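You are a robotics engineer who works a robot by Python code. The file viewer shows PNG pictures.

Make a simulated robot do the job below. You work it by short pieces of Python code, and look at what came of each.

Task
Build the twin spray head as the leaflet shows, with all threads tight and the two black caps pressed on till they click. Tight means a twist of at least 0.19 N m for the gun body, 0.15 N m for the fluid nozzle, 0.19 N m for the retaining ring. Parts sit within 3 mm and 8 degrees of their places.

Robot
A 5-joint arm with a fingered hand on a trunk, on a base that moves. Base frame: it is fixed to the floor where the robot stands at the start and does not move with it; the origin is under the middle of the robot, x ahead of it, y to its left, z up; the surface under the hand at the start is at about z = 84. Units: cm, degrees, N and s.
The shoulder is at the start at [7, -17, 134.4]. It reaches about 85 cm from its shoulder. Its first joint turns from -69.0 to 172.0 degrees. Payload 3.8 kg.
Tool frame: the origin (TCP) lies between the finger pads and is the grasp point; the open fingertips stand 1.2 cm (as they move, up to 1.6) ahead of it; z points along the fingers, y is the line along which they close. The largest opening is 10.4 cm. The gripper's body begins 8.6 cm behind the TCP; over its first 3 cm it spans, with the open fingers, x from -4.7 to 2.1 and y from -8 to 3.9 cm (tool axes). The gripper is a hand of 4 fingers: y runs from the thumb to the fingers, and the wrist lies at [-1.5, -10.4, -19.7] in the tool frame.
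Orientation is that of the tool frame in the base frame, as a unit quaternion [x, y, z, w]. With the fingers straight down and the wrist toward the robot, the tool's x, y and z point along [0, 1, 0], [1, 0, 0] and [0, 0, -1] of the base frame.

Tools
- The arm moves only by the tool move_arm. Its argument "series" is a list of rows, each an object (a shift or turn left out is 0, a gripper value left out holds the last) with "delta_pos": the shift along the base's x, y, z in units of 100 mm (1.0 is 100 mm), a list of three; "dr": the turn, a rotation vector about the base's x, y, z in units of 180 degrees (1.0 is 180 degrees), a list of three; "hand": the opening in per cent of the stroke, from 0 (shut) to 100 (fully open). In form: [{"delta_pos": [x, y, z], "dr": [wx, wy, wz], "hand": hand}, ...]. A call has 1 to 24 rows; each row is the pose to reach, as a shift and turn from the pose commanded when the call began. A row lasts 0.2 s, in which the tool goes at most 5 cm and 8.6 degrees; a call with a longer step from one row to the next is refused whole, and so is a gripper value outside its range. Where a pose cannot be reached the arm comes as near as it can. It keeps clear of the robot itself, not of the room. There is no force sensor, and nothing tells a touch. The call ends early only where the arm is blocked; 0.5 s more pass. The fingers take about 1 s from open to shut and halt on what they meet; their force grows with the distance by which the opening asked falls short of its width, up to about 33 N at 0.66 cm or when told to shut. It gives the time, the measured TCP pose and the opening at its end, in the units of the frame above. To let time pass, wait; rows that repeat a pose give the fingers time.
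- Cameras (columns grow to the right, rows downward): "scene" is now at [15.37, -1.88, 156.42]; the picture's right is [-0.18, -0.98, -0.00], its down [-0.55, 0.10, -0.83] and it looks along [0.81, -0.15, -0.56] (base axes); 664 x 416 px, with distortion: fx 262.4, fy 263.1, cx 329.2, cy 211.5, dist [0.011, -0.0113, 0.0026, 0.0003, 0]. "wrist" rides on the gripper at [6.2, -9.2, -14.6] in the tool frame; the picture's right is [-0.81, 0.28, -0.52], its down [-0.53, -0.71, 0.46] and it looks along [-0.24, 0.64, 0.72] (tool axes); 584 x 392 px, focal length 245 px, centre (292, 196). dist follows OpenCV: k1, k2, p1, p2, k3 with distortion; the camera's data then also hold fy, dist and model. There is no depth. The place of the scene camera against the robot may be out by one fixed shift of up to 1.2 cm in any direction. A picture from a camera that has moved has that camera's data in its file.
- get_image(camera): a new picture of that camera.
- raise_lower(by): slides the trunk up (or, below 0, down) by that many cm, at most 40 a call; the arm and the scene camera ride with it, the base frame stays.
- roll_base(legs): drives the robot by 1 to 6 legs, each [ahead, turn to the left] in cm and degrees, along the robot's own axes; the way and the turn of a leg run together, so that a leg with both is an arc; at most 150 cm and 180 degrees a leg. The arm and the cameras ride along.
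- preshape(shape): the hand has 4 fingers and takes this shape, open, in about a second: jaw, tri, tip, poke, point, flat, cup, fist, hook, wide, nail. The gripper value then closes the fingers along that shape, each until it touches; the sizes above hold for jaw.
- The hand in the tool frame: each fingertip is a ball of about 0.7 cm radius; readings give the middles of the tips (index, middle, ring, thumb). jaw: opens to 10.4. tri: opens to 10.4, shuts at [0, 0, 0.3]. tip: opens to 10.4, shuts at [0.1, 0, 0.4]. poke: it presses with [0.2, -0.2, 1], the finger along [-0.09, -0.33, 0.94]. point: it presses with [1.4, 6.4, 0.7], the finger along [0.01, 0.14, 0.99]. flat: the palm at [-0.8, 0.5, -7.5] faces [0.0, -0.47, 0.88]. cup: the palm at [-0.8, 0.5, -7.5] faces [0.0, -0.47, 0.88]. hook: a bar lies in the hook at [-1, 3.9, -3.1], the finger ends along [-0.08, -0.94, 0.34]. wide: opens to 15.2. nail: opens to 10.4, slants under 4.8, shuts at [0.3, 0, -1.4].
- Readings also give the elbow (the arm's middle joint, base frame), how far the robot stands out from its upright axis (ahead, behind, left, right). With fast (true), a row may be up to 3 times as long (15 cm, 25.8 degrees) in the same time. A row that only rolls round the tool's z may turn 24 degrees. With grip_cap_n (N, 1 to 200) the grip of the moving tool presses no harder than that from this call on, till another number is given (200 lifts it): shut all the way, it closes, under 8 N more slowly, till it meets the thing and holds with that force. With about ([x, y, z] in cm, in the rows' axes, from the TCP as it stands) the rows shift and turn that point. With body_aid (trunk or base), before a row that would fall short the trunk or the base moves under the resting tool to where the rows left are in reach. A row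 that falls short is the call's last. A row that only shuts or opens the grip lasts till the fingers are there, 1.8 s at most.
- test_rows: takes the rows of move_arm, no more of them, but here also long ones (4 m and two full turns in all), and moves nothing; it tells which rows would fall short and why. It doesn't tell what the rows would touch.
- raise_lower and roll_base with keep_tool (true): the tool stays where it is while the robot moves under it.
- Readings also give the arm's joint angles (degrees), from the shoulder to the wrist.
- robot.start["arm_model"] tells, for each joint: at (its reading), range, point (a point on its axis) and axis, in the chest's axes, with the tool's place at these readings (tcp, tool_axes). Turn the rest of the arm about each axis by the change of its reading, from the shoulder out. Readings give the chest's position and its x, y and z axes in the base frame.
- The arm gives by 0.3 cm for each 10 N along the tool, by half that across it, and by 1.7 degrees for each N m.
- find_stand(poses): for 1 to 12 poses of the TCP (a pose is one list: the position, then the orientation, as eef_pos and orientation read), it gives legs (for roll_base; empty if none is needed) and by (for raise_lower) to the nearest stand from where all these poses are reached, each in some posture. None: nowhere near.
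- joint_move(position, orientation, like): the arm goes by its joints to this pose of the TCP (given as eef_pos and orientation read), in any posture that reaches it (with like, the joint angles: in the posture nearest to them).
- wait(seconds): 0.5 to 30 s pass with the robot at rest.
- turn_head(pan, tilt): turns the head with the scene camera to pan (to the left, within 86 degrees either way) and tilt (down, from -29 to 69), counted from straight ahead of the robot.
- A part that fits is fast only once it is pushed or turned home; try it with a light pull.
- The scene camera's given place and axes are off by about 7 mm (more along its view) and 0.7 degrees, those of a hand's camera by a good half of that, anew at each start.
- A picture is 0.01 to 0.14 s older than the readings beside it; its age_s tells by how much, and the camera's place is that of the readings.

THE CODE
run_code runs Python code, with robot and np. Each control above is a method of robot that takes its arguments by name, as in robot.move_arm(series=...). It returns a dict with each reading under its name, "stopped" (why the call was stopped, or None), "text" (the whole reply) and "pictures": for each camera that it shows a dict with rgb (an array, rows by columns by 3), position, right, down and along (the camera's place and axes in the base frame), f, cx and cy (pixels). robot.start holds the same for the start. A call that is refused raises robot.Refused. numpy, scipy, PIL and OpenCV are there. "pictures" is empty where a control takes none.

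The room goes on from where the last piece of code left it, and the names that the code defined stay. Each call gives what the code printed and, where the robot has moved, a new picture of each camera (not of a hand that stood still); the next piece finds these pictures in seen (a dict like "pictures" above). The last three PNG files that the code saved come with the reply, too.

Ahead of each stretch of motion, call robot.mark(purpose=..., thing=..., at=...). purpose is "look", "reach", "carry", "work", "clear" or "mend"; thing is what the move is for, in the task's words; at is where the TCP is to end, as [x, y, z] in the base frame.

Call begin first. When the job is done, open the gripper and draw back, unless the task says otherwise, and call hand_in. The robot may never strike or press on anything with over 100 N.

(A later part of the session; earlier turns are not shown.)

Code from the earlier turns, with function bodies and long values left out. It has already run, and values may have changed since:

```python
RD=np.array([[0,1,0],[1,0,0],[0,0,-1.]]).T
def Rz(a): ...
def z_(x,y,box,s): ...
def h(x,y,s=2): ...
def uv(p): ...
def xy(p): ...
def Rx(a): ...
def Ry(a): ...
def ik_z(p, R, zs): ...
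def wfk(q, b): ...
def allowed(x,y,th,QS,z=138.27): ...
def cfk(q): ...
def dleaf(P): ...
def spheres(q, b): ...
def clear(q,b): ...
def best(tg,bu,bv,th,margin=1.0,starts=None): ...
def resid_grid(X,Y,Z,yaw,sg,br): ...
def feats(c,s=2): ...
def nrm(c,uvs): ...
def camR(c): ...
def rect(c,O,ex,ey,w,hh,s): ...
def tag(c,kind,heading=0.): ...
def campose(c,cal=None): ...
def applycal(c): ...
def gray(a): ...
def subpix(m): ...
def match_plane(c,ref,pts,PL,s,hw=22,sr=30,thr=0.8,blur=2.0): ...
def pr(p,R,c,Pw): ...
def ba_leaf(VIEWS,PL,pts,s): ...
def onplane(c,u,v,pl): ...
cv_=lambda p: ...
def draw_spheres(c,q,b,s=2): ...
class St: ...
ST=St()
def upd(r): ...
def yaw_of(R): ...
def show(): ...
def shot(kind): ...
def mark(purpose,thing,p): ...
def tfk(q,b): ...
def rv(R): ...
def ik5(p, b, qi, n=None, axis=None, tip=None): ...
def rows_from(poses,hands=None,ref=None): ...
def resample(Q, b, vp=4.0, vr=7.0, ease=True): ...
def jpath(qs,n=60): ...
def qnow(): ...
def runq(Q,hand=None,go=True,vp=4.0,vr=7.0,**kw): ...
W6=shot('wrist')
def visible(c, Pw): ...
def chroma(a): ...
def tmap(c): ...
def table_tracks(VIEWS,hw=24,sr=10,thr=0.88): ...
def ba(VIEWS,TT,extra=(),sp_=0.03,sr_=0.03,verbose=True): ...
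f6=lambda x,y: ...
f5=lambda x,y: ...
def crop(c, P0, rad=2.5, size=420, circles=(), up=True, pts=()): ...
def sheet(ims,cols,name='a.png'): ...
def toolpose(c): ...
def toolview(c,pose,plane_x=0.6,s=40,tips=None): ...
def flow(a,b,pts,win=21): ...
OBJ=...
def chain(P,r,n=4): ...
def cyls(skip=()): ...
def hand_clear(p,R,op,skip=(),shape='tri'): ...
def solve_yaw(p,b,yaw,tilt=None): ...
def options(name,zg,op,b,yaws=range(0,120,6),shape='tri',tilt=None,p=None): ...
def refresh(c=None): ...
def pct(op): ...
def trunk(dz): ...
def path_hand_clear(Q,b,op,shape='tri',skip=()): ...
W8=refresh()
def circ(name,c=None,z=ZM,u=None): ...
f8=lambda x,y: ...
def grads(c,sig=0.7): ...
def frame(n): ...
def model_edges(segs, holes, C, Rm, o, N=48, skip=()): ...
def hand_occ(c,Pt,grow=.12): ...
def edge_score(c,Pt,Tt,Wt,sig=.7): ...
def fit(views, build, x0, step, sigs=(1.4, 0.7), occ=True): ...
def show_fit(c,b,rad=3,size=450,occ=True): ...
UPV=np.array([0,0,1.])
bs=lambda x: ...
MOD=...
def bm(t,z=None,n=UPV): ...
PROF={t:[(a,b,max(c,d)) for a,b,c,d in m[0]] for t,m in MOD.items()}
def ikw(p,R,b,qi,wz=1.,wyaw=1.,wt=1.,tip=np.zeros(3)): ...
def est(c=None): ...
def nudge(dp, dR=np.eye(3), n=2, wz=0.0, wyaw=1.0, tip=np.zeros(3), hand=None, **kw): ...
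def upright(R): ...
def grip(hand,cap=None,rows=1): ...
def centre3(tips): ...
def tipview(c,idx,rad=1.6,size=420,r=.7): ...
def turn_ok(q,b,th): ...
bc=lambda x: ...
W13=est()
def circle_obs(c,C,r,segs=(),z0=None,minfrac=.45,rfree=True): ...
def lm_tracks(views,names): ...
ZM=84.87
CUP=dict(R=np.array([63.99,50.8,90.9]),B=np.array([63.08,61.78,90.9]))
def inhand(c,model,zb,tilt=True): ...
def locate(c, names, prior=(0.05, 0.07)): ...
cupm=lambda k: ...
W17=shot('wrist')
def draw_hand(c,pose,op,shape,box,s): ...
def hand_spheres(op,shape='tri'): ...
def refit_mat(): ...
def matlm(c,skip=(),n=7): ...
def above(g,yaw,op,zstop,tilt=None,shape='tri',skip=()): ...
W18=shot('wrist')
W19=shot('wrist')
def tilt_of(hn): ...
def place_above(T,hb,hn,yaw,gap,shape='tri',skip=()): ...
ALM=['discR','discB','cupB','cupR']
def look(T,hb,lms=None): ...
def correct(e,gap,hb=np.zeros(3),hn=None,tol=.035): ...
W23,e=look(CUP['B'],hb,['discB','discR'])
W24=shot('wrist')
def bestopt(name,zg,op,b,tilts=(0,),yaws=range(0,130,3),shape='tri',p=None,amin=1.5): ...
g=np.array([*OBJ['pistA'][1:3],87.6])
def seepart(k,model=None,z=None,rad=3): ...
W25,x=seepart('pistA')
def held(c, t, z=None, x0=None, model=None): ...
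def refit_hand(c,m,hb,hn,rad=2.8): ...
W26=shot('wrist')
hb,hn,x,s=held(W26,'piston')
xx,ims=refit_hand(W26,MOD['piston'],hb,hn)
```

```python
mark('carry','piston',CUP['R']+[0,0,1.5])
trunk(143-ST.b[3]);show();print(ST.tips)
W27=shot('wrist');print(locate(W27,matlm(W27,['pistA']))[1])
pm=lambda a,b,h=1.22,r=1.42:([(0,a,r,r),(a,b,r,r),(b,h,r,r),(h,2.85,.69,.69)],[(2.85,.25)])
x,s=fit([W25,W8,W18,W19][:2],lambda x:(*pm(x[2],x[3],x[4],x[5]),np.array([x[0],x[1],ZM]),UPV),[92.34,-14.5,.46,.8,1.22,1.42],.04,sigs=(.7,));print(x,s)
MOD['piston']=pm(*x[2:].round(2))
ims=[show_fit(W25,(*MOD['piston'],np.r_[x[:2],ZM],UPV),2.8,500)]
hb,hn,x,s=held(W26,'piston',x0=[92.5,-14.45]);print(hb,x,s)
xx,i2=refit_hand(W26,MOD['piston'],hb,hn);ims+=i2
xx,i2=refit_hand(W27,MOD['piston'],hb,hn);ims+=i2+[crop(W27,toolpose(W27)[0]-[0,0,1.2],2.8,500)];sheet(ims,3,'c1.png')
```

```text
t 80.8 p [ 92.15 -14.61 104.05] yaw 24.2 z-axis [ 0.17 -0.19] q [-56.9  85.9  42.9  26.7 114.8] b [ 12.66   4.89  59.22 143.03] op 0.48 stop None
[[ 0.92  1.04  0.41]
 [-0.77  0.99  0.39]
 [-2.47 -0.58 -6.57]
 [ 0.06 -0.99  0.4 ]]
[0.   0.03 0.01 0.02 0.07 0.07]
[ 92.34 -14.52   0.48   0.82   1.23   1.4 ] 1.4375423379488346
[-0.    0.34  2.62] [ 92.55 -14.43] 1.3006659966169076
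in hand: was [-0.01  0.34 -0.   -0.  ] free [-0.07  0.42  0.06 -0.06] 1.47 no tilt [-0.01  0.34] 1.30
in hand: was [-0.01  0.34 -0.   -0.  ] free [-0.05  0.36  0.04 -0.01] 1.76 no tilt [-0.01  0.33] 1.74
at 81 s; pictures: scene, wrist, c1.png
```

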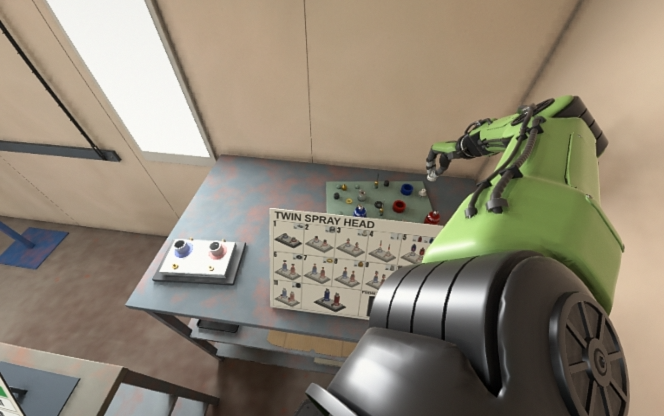

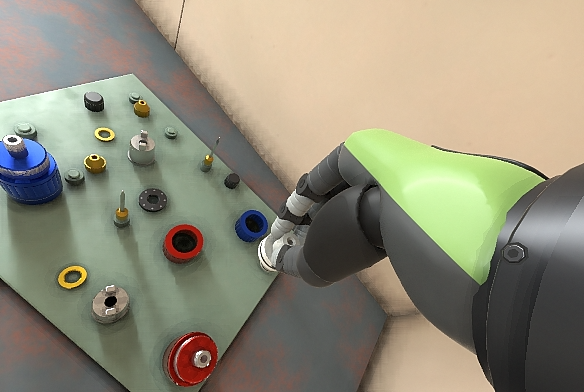

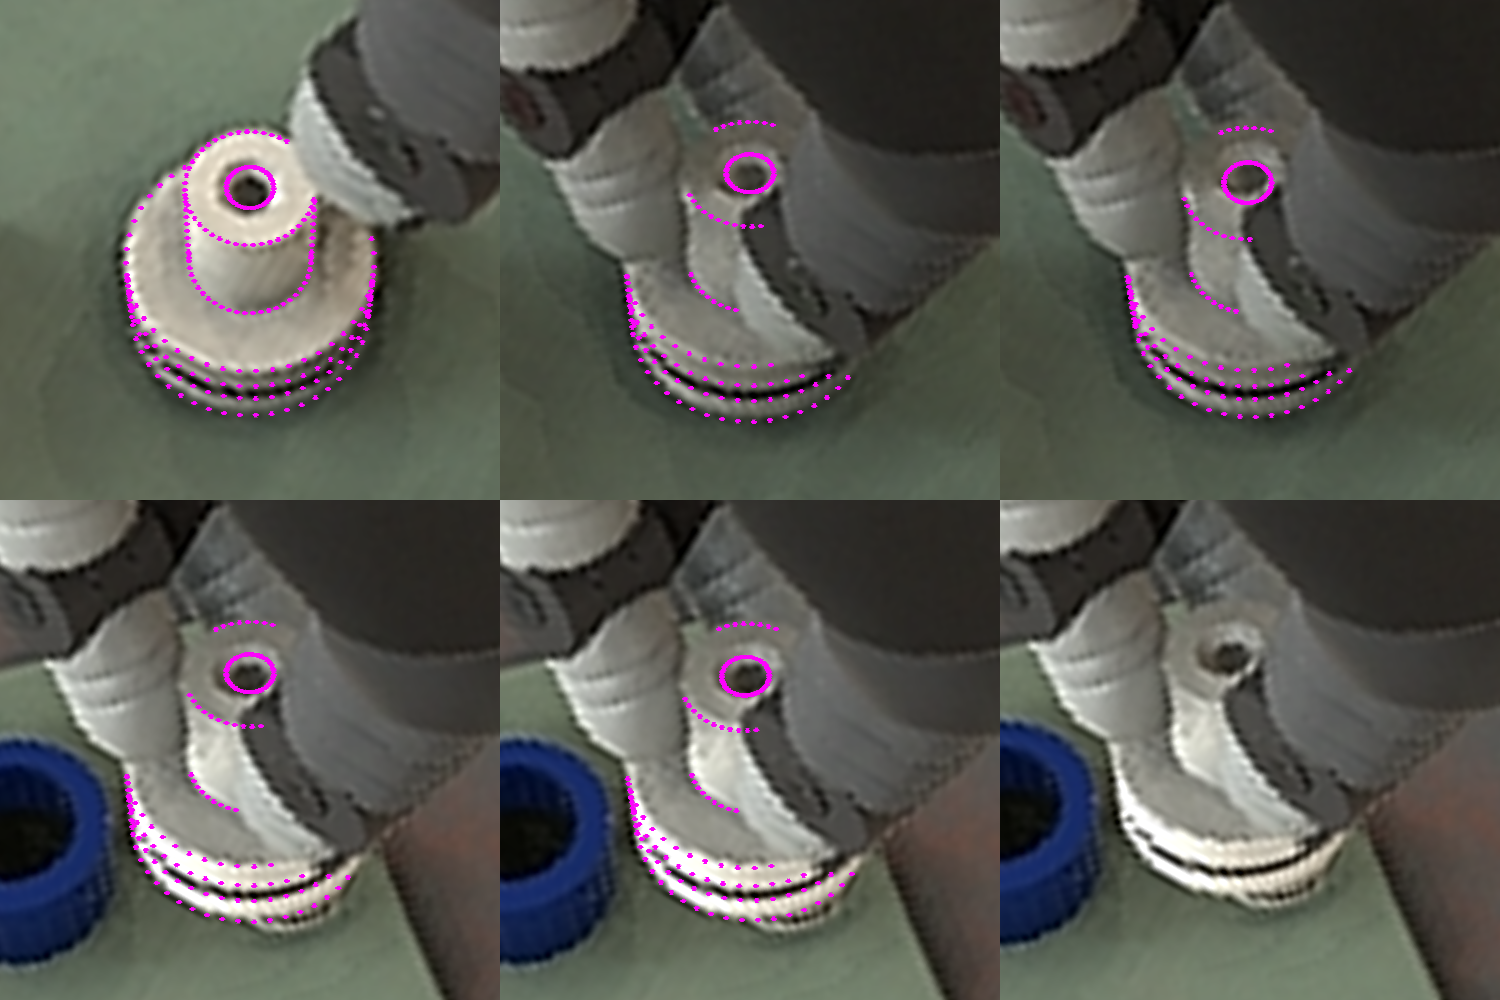

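```python
OBJ.pop('pistA');hb=np.array([-.03,.35,2.62]);hn=np.array([.02,-.005,-1.])
def turn(th,legs=()):
    c=turn_ok(ST.q,ST.b,th);assert c>1.5,c
    upd(robot.roll_base(legs=list(legs)+[[0,th-ST.b[2]]]))
    if ST.r['stopped']: print('STOPPED',ST.r['stopped'])
turn(100)
place_above(CUP['R'],hb,hn,88,2.2)
W28,e=look(CUP['R'],hb);xx,i2=refit_hand(W28,MOD['piston'],hb,hn)
correct(e,.25,hb,hn)
W29,e=look(CUP['R'],hb,['discB','discR','cupB'])
sheet([show_fit(W28,cupm('R'),4,500),show_fit(W29,cupm('R'),3.5,500),i2[0]],3,'c1.png')
```

```text
trunk 137.7 [-53.8   90.38  80.97   2.67 100.92] arm clear 3.1
8 clear 6.7 zmin 98.8 would fall short: row 5, 6, 7, 8 (row 5: the arm can't take that pose from this posture; short by 3.8 cm and 4.0 degrees; no clear posture reaches the last pose from here; with body_aid the robot looks for a place from which the rows are in reach)
Traceback (most recent call last):
  File "code61", line 8, in <module>
    place_above(CUP['R'],hb,hn,88,2.2)
    ~~~~~~~~~~~^^^^^^^^^^^^^^^^^^^^^^^
  File "code55", line 10, in place_above
    assert runq(Q)
           ~~~~^^^
AssertionError
at 83 s; pictures: scene, wrist
```

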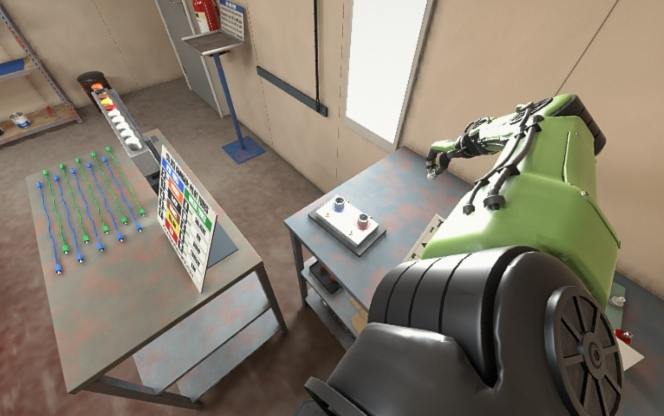

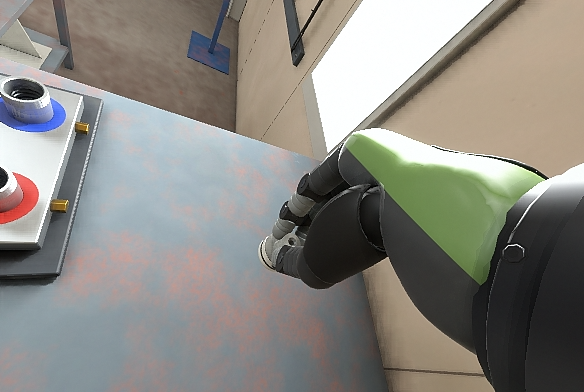

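```python
def runq(Q,hand=None,go=True,vp=4.0,vr=7.0,**kw):
    c=min(clear(q,ST.b).min() for q in Q)
    if c<0: print('clear',c);return False
    for k in (1,.75,.55,.4):
        Qs=resample(Q,ST.b,vp*k,vr*k);F=[tfk(q,ST.b) for q in Qs];ref=tfk(Q[0],ST.b)
        t=robot.test_rows(series=rows_from(F[:24],hand,ref))['text'].split('\n')[0]
        if 'would fall short' not in t: break
    else: print(len(Qs),t);return False
    if not go: print(len(Qs),'clear %.1f'%c,t);return False
    for i in range(0,len(Qs),24):
        upd(robot.move_arm(series=rows_from(F[i:i+24],hand,ref),**kw));ref=F[min(i+23,len(F)-1)]
        if ST.r['stopped']: print('STOPPED',ST.r['stopped']);return False
    return True
place_above(CUP['R'],hb,hn,88,2.2)
W28,e=look(CUP['R'],hb);xx,i2=refit_hand(W28,MOD['piston'],hb,hn)
correct(e,.25,hb,hn)
W29,e=look(CUP['R'],hb,['discB','discR','cupB'])
sheet([show_fit(W28,cupm('R'),4,500),show_fit(W29,cupm('R'),3.5,500),i2[0]],3,'c1.png')
```

```text
trunk 137.7 [-53.8   90.38  80.97   2.67 100.92] arm clear 3.1
t 86.3 p [63.95 50.69 95.78] yaw 88.2 z-axis [-1.45 -0.38] q [-54.1  90.9  80.4   3.6 101.4] b [ 12.48   4.96 100.2  139.93] op 0.49 stop None
['discR', 'discB', 'cupB', 'cupR'] [-0.05  0.07 -0.02  0.01  0.02  0.03] res 0.33 err [0.08 0.2  2.32]
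in hand: was [-0.03  0.35  0.02 -0.01] free [-0.07  0.32 -0.   -0.01] 1.65 no tilt [-0.1   0.32] 1.61
['discB', 'discR', 'cupB'] [ 0.07 -0.   -0.   -0.02 -0.03 -0.01] res 0.32 err [-0.04  0.05  0.25]
at 88 s; pictures: scene, wrist, c1.png
```

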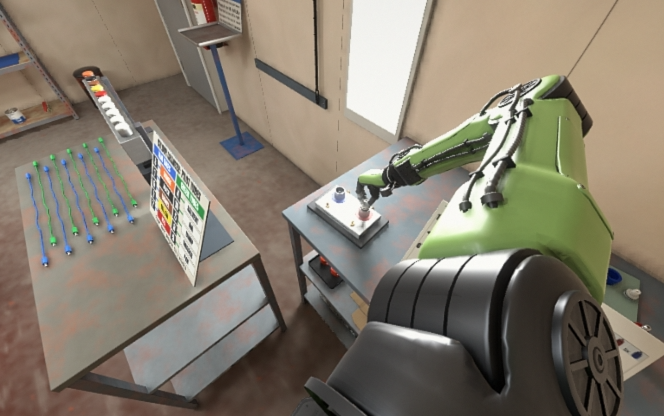

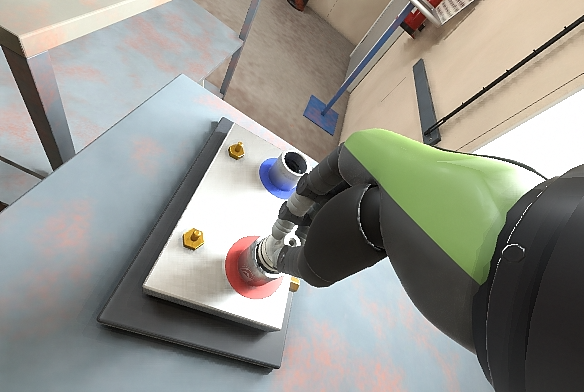

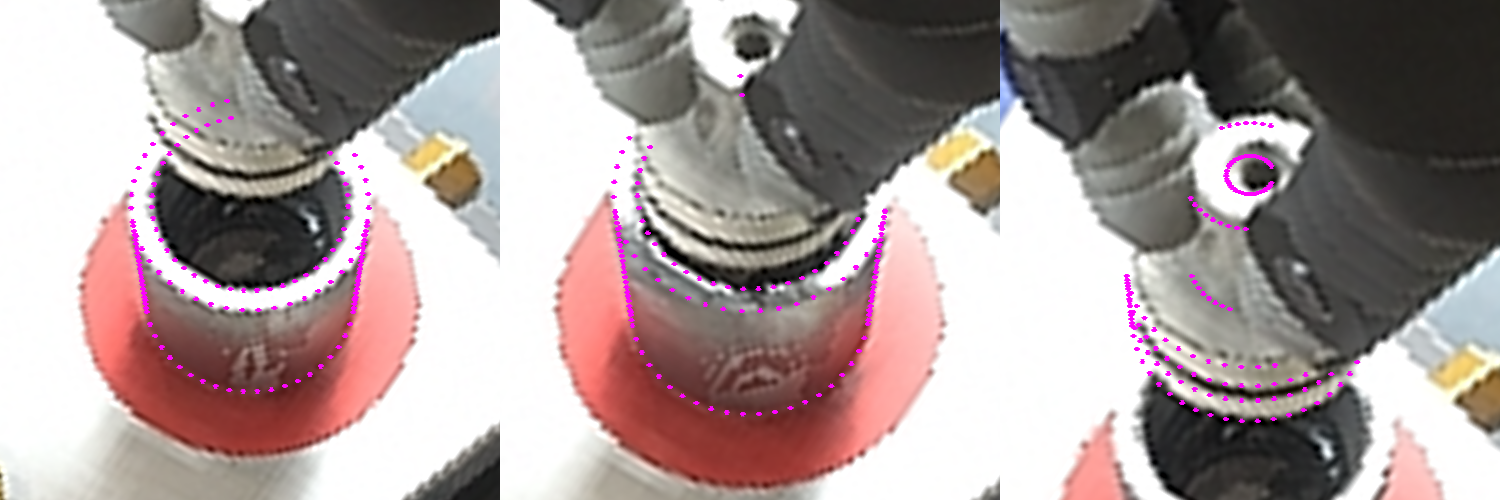

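```python
hb=np.array([-.07,.32,2.62]);hn=np.array([0,-.005,-1.])
trunk(-1.33)
W30,e=look(CUP['R'],hb,['discB','discR','cupB']);xx,i2=refit_hand(W30,([MOD['piston'][0][-1]],MOD['piston'][1]),hb,hn,3.2);print(ST.tips)
sheet(i2,2,'c1.png')
```

```text
['discB', 'discR', 'cupB'] [-0.   -0.03 -0.01 -0.05 -0.    0.03] res 0.23 err [-0.03  0.05 -1.14]
in hand: was [-0.07  0.32  0.   -0.01] free [-0.12  0.71 -0.01 -0.08] 1.60 no tilt [-0.14  0.49] 1.60
[[ 0.85  0.89  0.3 ]
 [-0.9   0.97  0.41]
 [-2.66 -0.44 -6.61]
 [-0.01 -0.98  0.31]]
at 89 s; pictures: scene, wrist, c1.png
```

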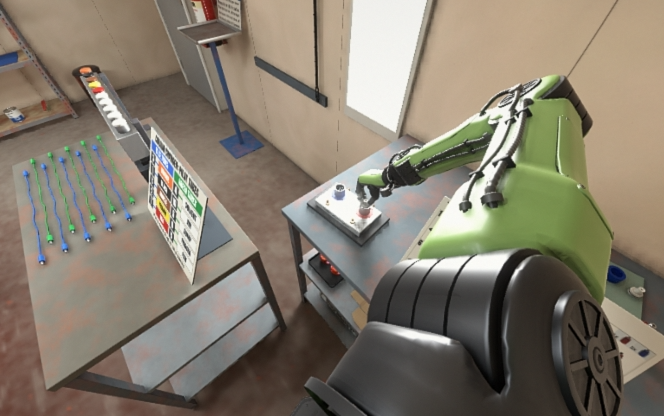

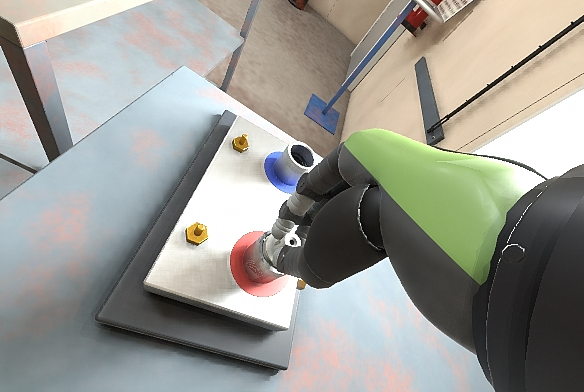

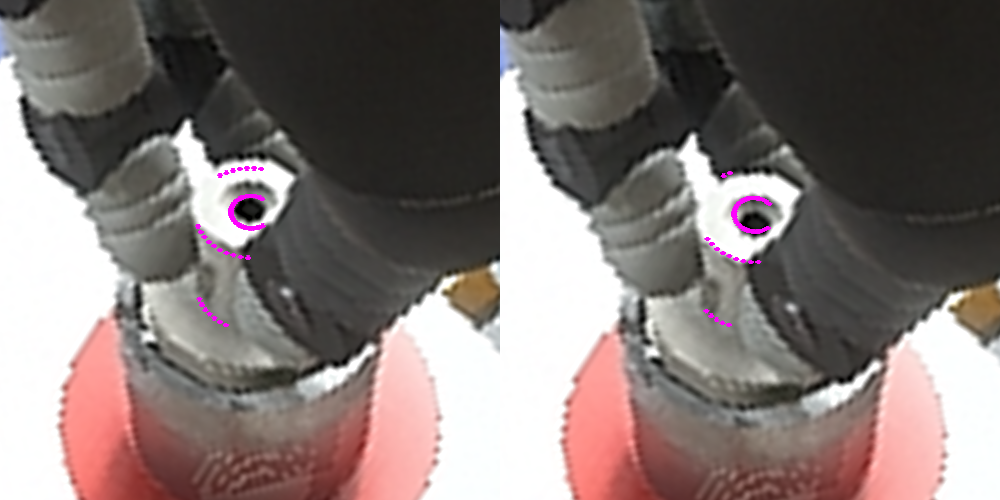

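```python
mark('clear','piston',ST.p+[0,0,11])
grip(pct(2.5));W31=shot('wrist');locate(W31,['discB','discR','cupB'])
trunk(143-ST.b[3]);show()
W32=shot('wrist');print(locate(W32,['discB','discR','cupB'])[:2])
PT_=([(.9,1.23,1.4,1.4),(1.23,2.85,.69,.69)],[(2.85,.25)])
f=lambda x:(*PT_,np.array(x[:3]),UPV,[(.9,1.4)])
x,s=fit([W31,W32],f,[*CUP['R'][:2],89.7],.05);print(x,s,x-CUP['R'])
sheet([show_fit(c,f(x),2.6,500) for c in (W31,W32)],2,'c1.png')
```

```text
t 92.0 p [63.94 50.65 98.8 ] yaw 88.1 z-axis [-1.45 -0.38] q [-54.   90.6  80.7   3.3 101.1] b [ 12.67   4.96 100.2  142.95] op 2.74 stop None
(['discB', 'discR', 'cupB'], array([-0.06,  0.03, -0.  ,  0.01,  0.03,  0.05]))
[64.02 50.94 89.47] 1.3051682531615056 [ 0.03  0.14 -1.43]
at 92 s; pictures: scene, wrist, c1.png
```

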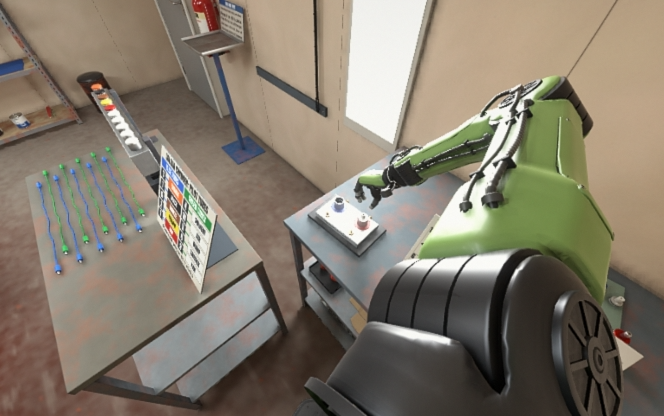

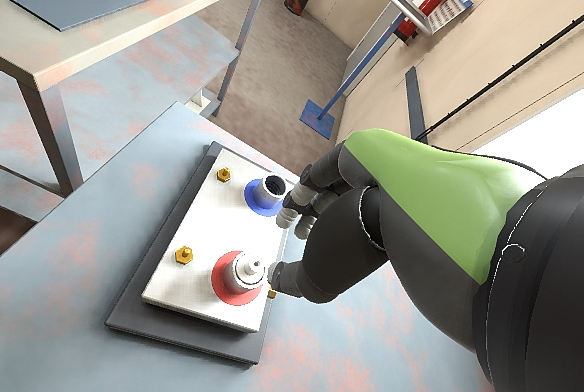

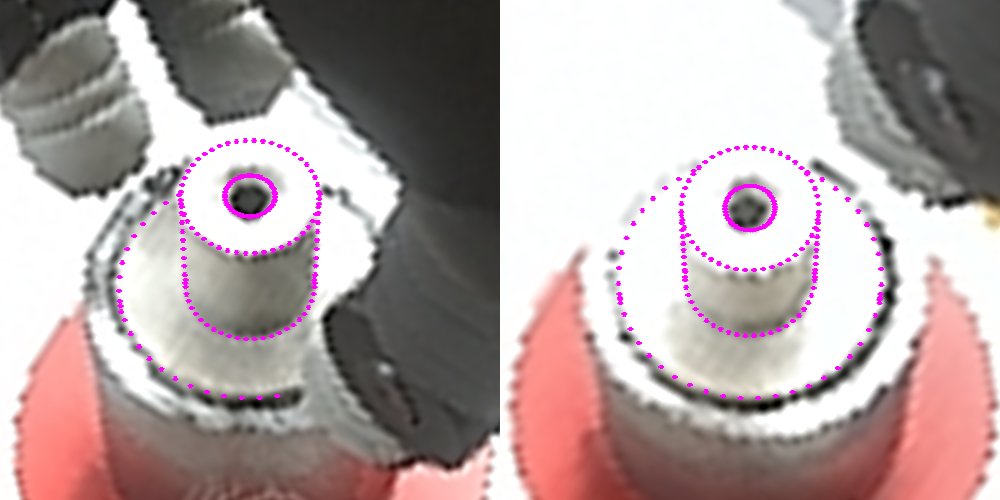

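```python
OBJ['cupR']=('cupP',*CUP['R'][:2],87.52);PROF['cupP']=[(0,3.38,1.8),(3.38,5.0,.69)]
def sim_legs(b,legs,n=12):
    b=np.array(b,float);out=[]
    for d,a in legs:
        for i in range(n):
            th=np.radians(b[2]+a/n/2);b=b+[d/n*np.cos(th),d/n*np.sin(th),a/n,0];out.append(b)
    return out
FOOT=np.array([(27.6*np.cos(a),27.6*np.sin(a)) for a in np.radians(np.arange(0,360,7.5))]+[(x,y) for x in(-9,9) for y in(-30.9,30.9)])
def base_gap(b):
    P_=FOOT@Rz(b[2])[:2,:2].T+b[:2];g=min(46.2-P_[:,0].max(),P_[:,1].min()+41.5)
    m=P_[:,0]<31;return min(g,63.4-P_[m,1].max())
def drive(legs,op=3,shape='tri',hold=0):
    Bs=sim_legs(ST.b,legs);ca=min(clear(ST.q,b).min() for b in Bs);gb=min(base_gap(b) for b in Bs);ch=min(hand_clear(*tfk(ST.q,b),op,(),shape)[0] for b in Bs)-hold
    print('drive: arm %.1f base %.1f hand %.1f'%(ca,gb,ch),Bs[-1]);assert ca>1.5 and gb>.4 and ch>1.5
    upd(robot.roll_base(legs=[[float(a),float(b)] for a,b in legs]));print('   landed',ST.b,ST.r['stopped'])
def preq(g,b,yaw,op,tilt=None):
    s,R=solve_yaw(np.array(g),b,yaw,tilt);zt,qg=max(s,key=lambda a:a[0]);Q=jpath([qnow(),qg]);assert runq(Q,hand=None if op is None else pct(op));return zt,qg
g=np.array([*OBJ['pistB'][1:3],87.5]);mark('reach','piston',g)
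legs=[[-13.5,-20],[0,-28],[4,0]];bT=sim_legs(ST.b,legs)[-1];print(bT,[round(base_gap(b),1) for b in sim_legs(ST.b,legs,4)])
bestopt('pistB',87.5,2.5,bT,(0,2))
```

```text
[ 15.16  -5.31  52.2  142.95] [np.float64(1.5), np.float64(2.0), np.float64(1.5), np.float64(1.5), np.float64(1.3), np.float64(1.6), np.float64(2.3), np.float64(3.6), np.float64(2.9), np.float64(2.3), np.float64(1.7), np.float64(1.1)]
pistB [15.16 -5.31 52.2 ] tilt 0 yaws 24 33 best yaw 24 z 113.8 arm 3.7 hand 1.4 ringB [-63. 111.  38.  35. 135.]
pistB [15.16 -5.31 52.2 ] tilt 2 yaws 18 36 best yaw 18 z 116.7 arm 5.5 hand 1.6 ringB [-64. 110.  44.  24. 140.]
at 92 s; pictures: none, as the robot has not moved
```

```python
preq(g,bT,25,2.5);drive(legs)
bestopt('pistB',87.5,2.5,ST.b,(0,2))
Rg=above(g,25,2.5,92.0,skip=['pistB'])
W33,x=seepart('pistB')
```

```text
drive: arm 10.2 base 1.1 hand 23.6 [ 15.15  -5.31  52.2  142.92]
   landed [ 15.4   -5.23  52.03 142.88] None
pistB [15.4  -5.23 52.03] tilt 0 yaws 21 33 best yaw 21 z 115.5 arm 4.6 hand 1.5 ringB [-64. 111.  41.  30. 138.]
pistB [15.4  -5.23 52.03] tilt 2 yaws 18 36 best yaw 18 z 117.1 arm 5.9 hand 1.6 ringB [-64. 110.  45.  23. 139.]
trunk 113.8 [-62.32 110.8   38.39  34.62 133.82] arm clear 3.9 hand (np.float64(1.3805512413935002), 'ringB')
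t 102.5 p [100.7  -16.91  92.  ] yaw 25.1 z-axis [ 0.21 -0.08] q [-62.3 110.9  38.4  34.5 133.7] b [ 15.05  -5.58  52.02 118.35] op 2.74 stop None
4 [ 0.07  0.03  0.15  0.01 -0.11 -0.01] tcp [100.82 -16.83  92.08] pistB [101.08 -16.69] map [101.08 -16.69] score 1.52
at 102 s; pictures: scene, wrist, c1.png
```

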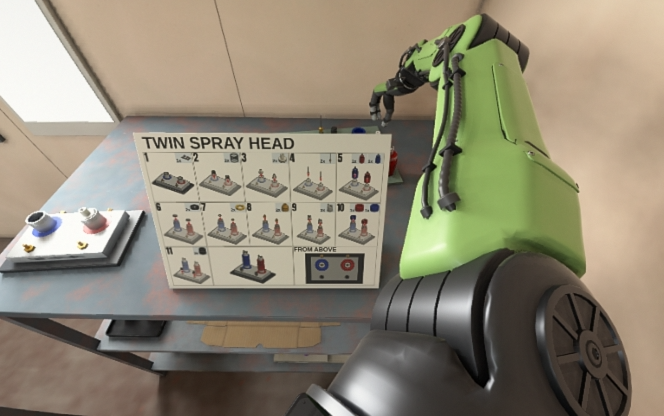

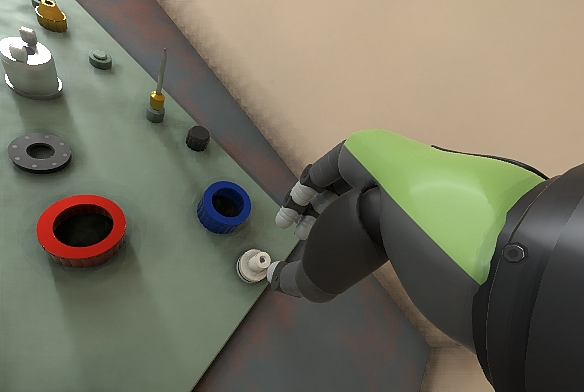

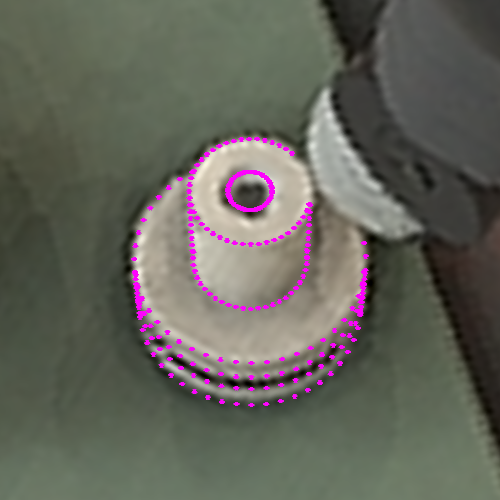

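```python
trunk(87.5-ST.pe[2]);show()
grip(0,cap=6);print(ST.tips[[0,1,3]],ST.op,centre3(ST.tips))
W34=shot('wrist');print(locate(W34,matlm(W34,['pistB']))[1]);est(W34)
hb,hn,x,s=held(W34,'piston',x0=x);print(ST.pe,hb,hn,x,s)
mark('carry','piston',CUP['B']+[0,0,1.5]);OBJ.pop('pistB')
trunk(140-ST.b[3]);W35=shot('wrist')
xx,ims=refit_hand(W34,MOD['piston'],hb,hn);xx,i2=refit_hand(W35,MOD['piston'],hb,hn);sheet([ims[0]]+i2,3,'c1.png')
```

```text
t 103.6 p [100.78 -16.98  87.44] yaw 25.2 z-axis [ 0.11 -0.04] q [-62.3 110.9  38.1  34.8 133.7] b [ 15.05  -5.52  52.02 113.7 ] op 2.74 stop None
[[ 0.77  1.02  0.43]
 [-0.9   0.8   0.48]
 [ 0.04 -1.09  0.26]] 0.58 (array([0.04, 0.09]), np.float64(1.180248357805975))
[-0.14  0.06 -0.01 -0.    0.   -0.01]
[100.79 -16.92  87.42] [0.12 0.23 2.55] [-0.  0. -1.] [100.96 -16.72] 1.3899652099931674
in hand: was [ 0.12  0.23 -0.    0.  ] free [ 0.06  0.3   0.05 -0.05] 1.49 no tilt [0.12 0.23] 1.40
in hand: was [ 0.12  0.23 -0.    0.  ] free [ 0.05  0.18  0.05 -0.01] 1.67 no tilt [0.1  0.16] 1.59
at 109 s; pictures: scene, wrist, c1.png
```

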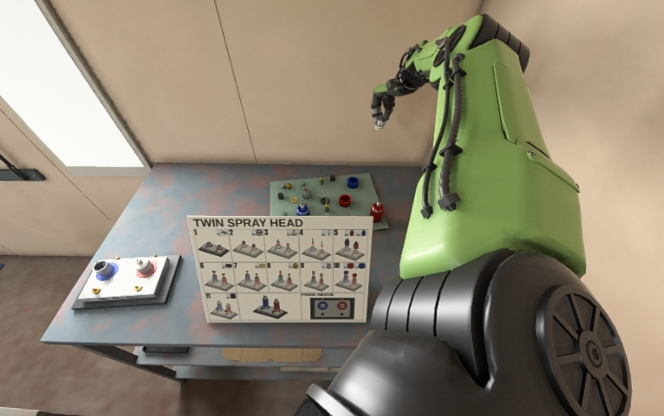

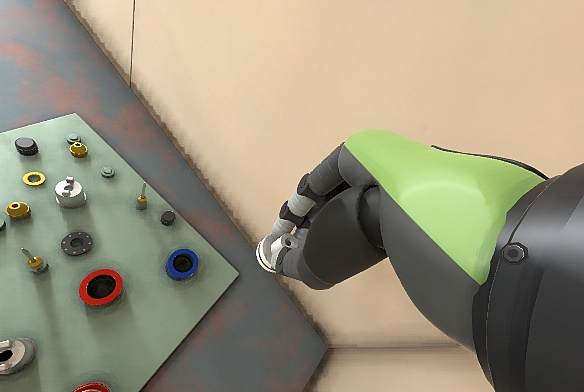

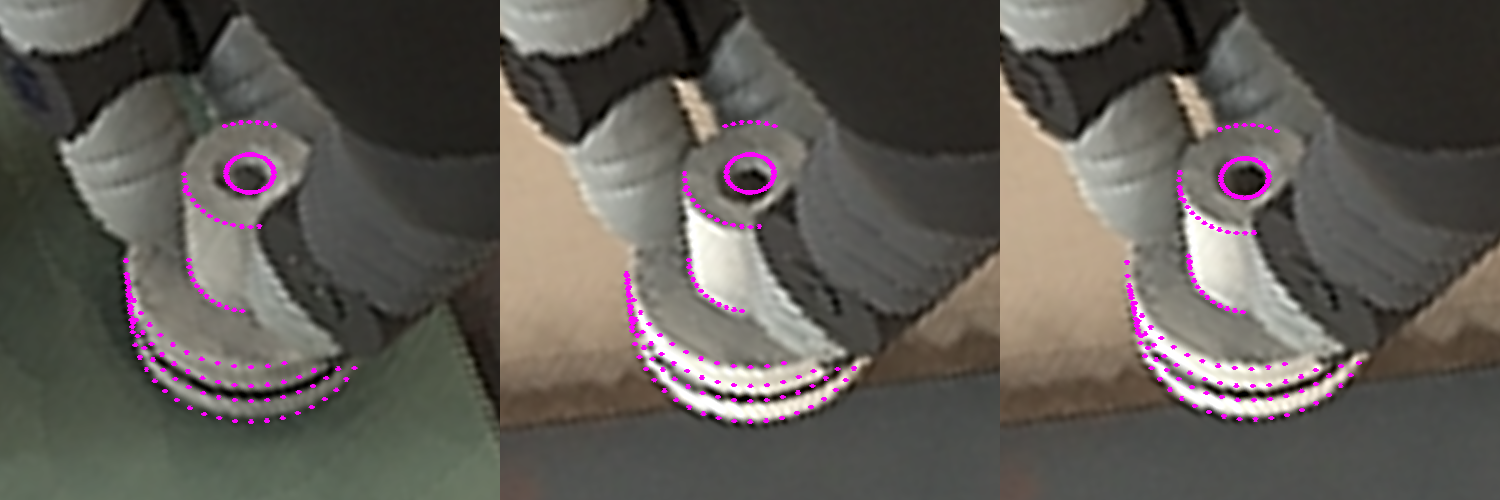

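```python
hb=np.array([.07,.17,2.55]);hn=np.array([.025,0,-1.])
drive([[-4,0],[0,75-ST.b[2]],[14,31]],hold=1.5)
place_above(CUP['B'],hb,hn,92,2.2)
W36,e=look(CUP['B'],hb);xx,i2=refit_hand(W36,MOD['piston'],hb,hn)
sheet([show_fit(W36,cupm('B'),4,500)]+i2,3,'c1.png')
```

```text
drive: arm 10.1 base 1.2 hand 18.5 [ 12.39   5.16 106.   139.86]
   landed [ 12.5    5.29 105.8  139.88] None
trunk 131.5 [-54.81  99.77  67.99  14.78 111.77] arm clear 10.6
t 115.9 p [63.07 61.76 95.75] yaw 92.1 z-axis [-1.26 -0.15] q [-54.9 100.1  68.1  14.6 112. ] b [ 12.54   5.3  105.79 133.66] op 0.6 stop None
['discB', 'cupB'] [-0.07  0.02 -0.01  0.    0.03  0.01] res 0.31 err [0.02 0.24 2.32]
in hand: was [0.07 0.17 0.03 0.  ] free [0.03 0.19 0.04 0.  ] 1.53 no tilt [0.05 0.19] 1.53
at 116 s; pictures: scene, wrist, c1.png
```

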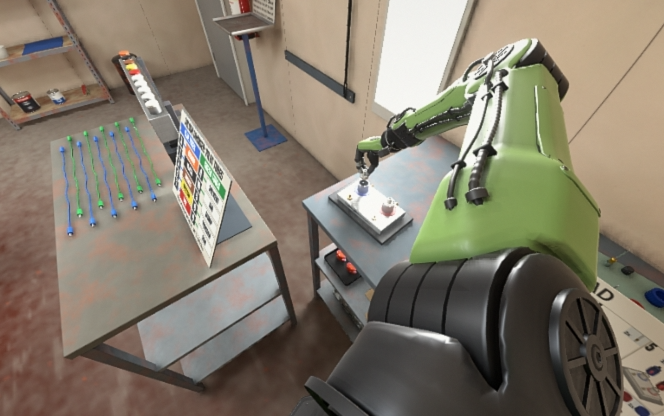

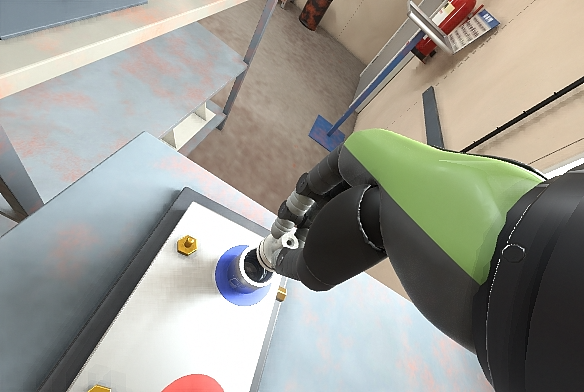

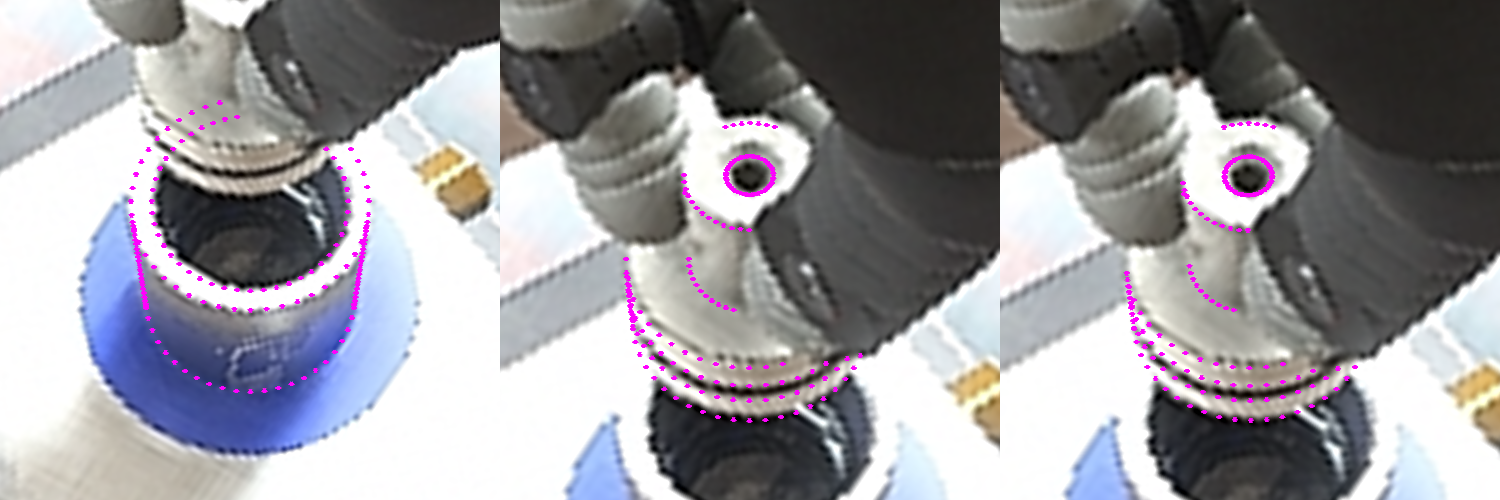

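```python
hb=np.array([.04,.19,2.55]);e=ST.pe+ST.Re@hb-CUP['B']
correct(e,.25,hb,hn)
W37,e=look(CUP['B'],hb,['discB']);ims=[show_fit(W37,cupm('B'),3.5,500)]
if np.hypot(*e[:2])<.13:
    correct(e,-1.08,hb,tol=.06)
    W38,e=look(CUP['B'],hb,['discB']);xx,i2=refit_hand(W38,([MOD['piston'][0][-1]],MOD['piston'][1]),hb,hn,3.2);ims+=i2[:1]
sheet(ims,2,'c1.png')
```

```text
['discB'] [ 0.03 -0.01  0.01 -0.01 -0.02 -0.01] res 0.04 err [-0.02 -0.02  0.07]
['discB'] [-0.01  0.07  0.01  0.03  0.    0.01] res 0.06 err [-0.    0.04 -1.09]
in hand: was [0.04 0.19 0.03 0.  ] free [ 0.    0.41 -0.   -0.03] 1.66 no tilt [-0.06  0.34] 1.65
at 118 s; pictures: scene, wrist, c1.png
```

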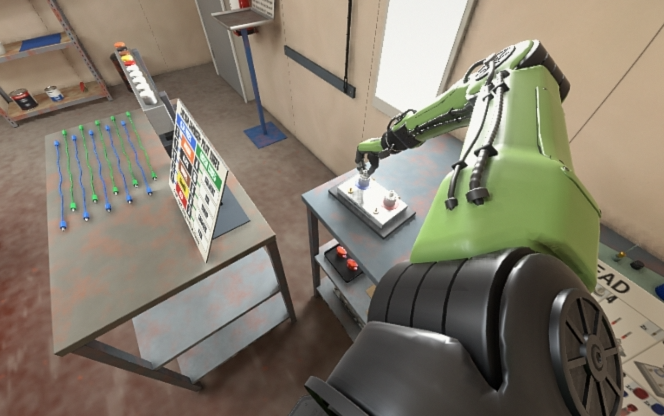

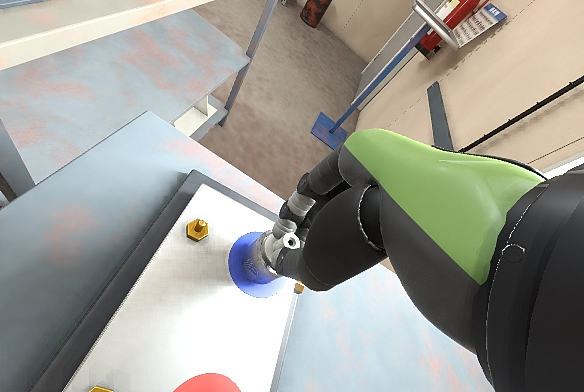

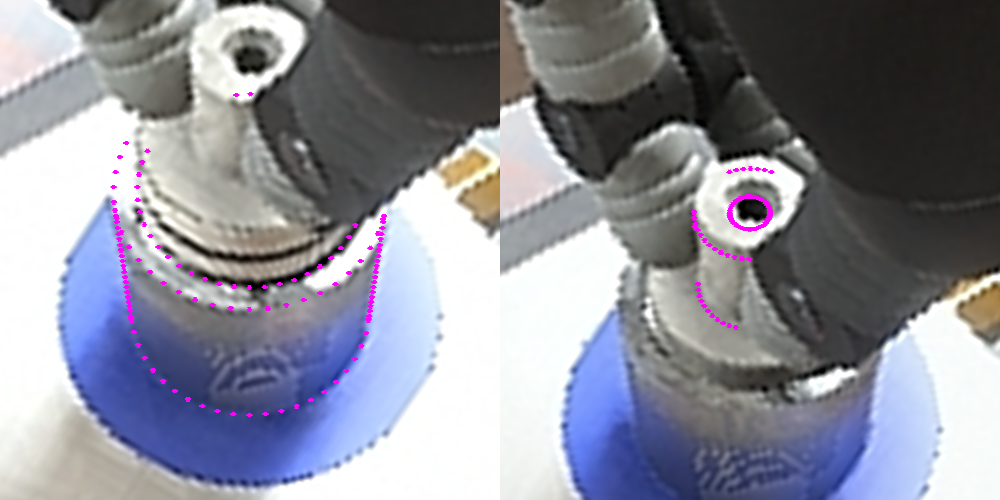

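```python
mark('clear','piston',ST.p+[0,0,11])
grip(pct(2.3));W39=shot('wrist');locate(W39,['discB'])
trunk(141-ST.b[3]);show()
W40=shot('wrist');print(locate(W40,['discB'])[:2])
PT_=([(.9,1.23,1.4,1.4),(1.23,2.85,.69,.69)],[(2.85,.22)])
f=lambda x:(*PT_,np.array(x[:3]),UPV,[(.9,1.4)])
x,s=fit([W39,W40],f,[*CUP['B'][:2],89.6],.05);print(x,s,x-CUP['B'])
sheet([show_fit(c,f(x),2.6,500) for c in (W39,W40)],2,'c1.png')
OBJ['cupB']=('cupP',*CUP['B'][:2],87.52)
for b in ((12.5,5.3,60),(12.5,5.3,70),(12.5,5.3,80)): bestopt('ndlA',87.55,2.2,b)
for b in ((15.4,9,50),(15.4,5,52),(16,9,45),(16,5,45),(15.4,1,52)): bestopt('ndlB',87.55,2.2,b,(0,4,8),amin=1)
```

```text
t 121.2 p [ 63.24  61.59 102.7 ] yaw 92.1 z-axis [-1.37 -0.18] q [-54.8  99.6  68.6  14.2 111.5] b [ 12.53   5.35 105.8  141.03] op 2.39 stop None
(['discB'], array([ 0.03,  0.  ,  0.01,  0.  , -0.03, -0.01]))
[63.12 61.86 89.47] 1.098142809937818 [ 0.04  0.08 -1.43]
ndlA [12.5  5.3 60. ] tilt 0 yaws 18 75 best yaw 18 z 130.6 arm 4.3 hand 1.2 diaB [-63.  96.  70.  -3. 132.]
ndlA [12.5  5.3 70. ] tilt 0 yaws 12 69 best yaw 12 z 134.1 arm 4.0 hand 1.3 diaB [-64.  83.  64.  -5. 134.]
ndlA [12.5  5.3 80. ] tilt 0 yaws 9 54 best yaw 9 z 137.1 arm 3.3 hand 1.3 diaB [-62.  70.  54.  -1. 132.]
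ndlB [15.4  9.  50. ] tilt 0 none -5.1
ndlB [15.4  9.  50. ] tilt 4 none -0.1
ndlB [15.4  9.  50. ] tilt 8 yaws 15 18 best yaw 15 z 115.5 arm 2.2 hand 2.2 capB [-63. 116.  51.  12. 145.]
ndlB [15.4  5.  52. ] tilt 0 none -2.7
ndlB [15.4  5.  52. ] tilt 4 yaws 21 21 best yaw 21 z 114.0 arm 1.3 hand 2.4 capB [-64. 118.  45.  22. 145.]
ndlB [15.4  5.  52. ] tilt 8 yaws 18 21 best yaw 18 z 115.5 arm 2.5 hand 2.3 capB [-63. 117.  52.  12. 145.]
ndlB [16  9 45] tilt 0 none -3.5
ndlB [16  9 45] tilt 4 none -0.2
ndlB [16  9 45] tilt 8 yaws 15 18 best yaw 15 z 114.0 arm 2.2 hand 2.2 capB [-64. 123.  53.  12. 148.]
ndlB [16  5 45] tilt 0 none -4.5
ndlB [16  5 45] tilt 4 none 0.5
ndlB [16  5 45] tilt 8 yaws 18 21 best yaw 18 z 112.7 arm 2.0 hand 2.3 capB [-63. 127.  54.  12. 149.]
ndlB [15.4  1.  52. ] tilt 0 none -3.7
ndlB [15.4  1.  52. ] tilt 4 none 0.7
ndlB [15.4  1.  52. ] tilt 8 yaws 21 24 best yaw 21 z 114.1 arm 2.3 hand 2.4 capB [-63. 121.  52.  13. 146.]
at 121 s; pictures: scene, wrist, c1.png
```

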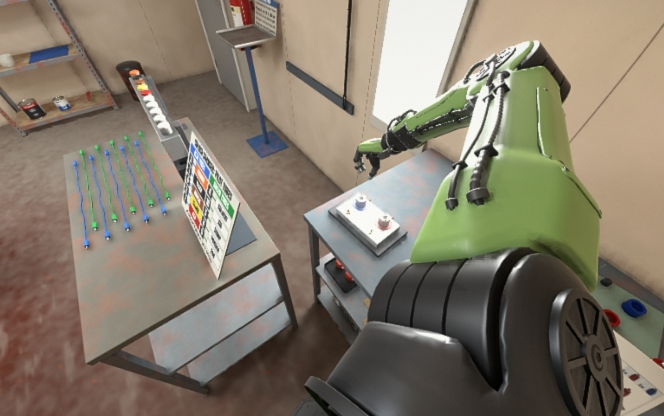

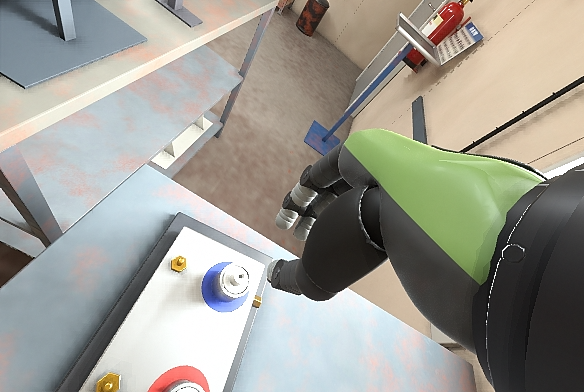

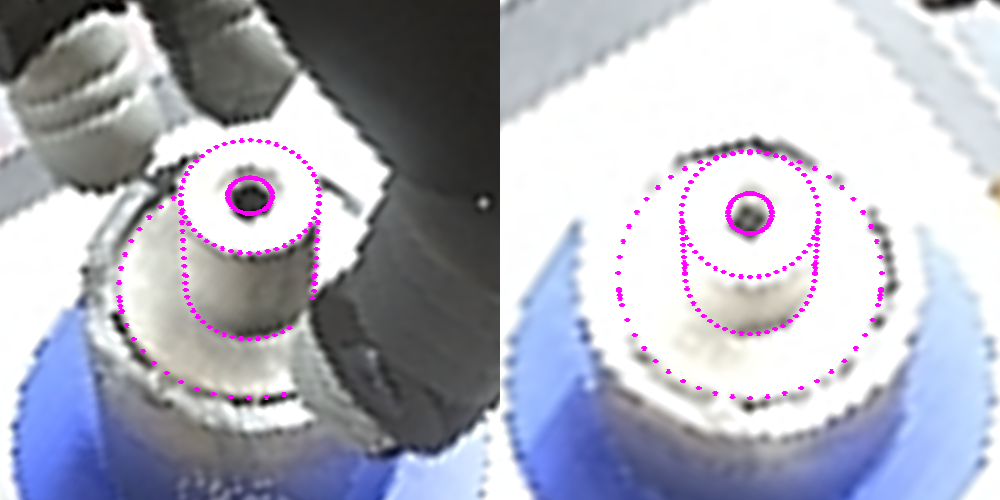

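```python
g=np.array([*OBJ['ndlA'][1:3],87.55]);mark('reach','needle',g)
drive([[0,63-ST.b[2]]])
Rn=Rz(26)@RD;g=g-Rn@[.03,.27,0]
Rg=above(g,26,2.2,94.3,skip=['ndlA'])
W41,x=seepart('ndlA',rad=4.5)
nm=lambda x:([(0,x[3],.72,.72),(x[3],x[4],.18,.18),(x[4],x[5],x[6],x[6]),(x[5],x[7],x[6],.2),(x[7],x[8],.18,.18)],[],np.array([x[0],x[1],ZM]),UPV)
xn,s=fit([W25,W26,W41,W6],nm,[*x,0,1.0,1.75,2.9,.56,3.3,7.6],[.03,.03,1e-3,.06,.06,.06,.02,.06,.1],sigs=(.7,));print(xn,s)
sheet([show_fit(c,nm(xn),4.3,500) for c in (W41,W25,W26)]+[crop(c,[*xn[:2],ZM+3.8],4.3,500) for c in (W41,W25,W26)],3,'c1.png')
```

```text
drive: arm 6.1 base 1.5 hand 9.0 [ 12.53   5.35  63.   141.03]
   landed [ 12.48   5.34  62.34 141.07] None
trunk 131.3 [-58.25  88.71  65.44   3.68 119.05] arm clear 4.0 hand (np.float64(1.2735196140931437), 'diaB')
t 126.6 p [88.6  -0.68 94.39] yaw 26.4 z-axis [ 0.21 -0.08] q [-58.   88.7  65.5   3.7 118.7] b [ 12.53   5.34  62.38 138.03] op 2.39 stop None
10 [ 0.1  -0.04 -0.09 -0.04 -0.04 -0.04] tcp [88.75 -0.67 94.32] ndlA [88.83 -0.72] map [88.87 -0.75] score 1.03
[88.84 -0.75 -0.    1.22  1.83  2.97  0.59  3.24  7.48] 1.2087785494223953
at 127 s; pictures: scene, wrist, c1.png
```

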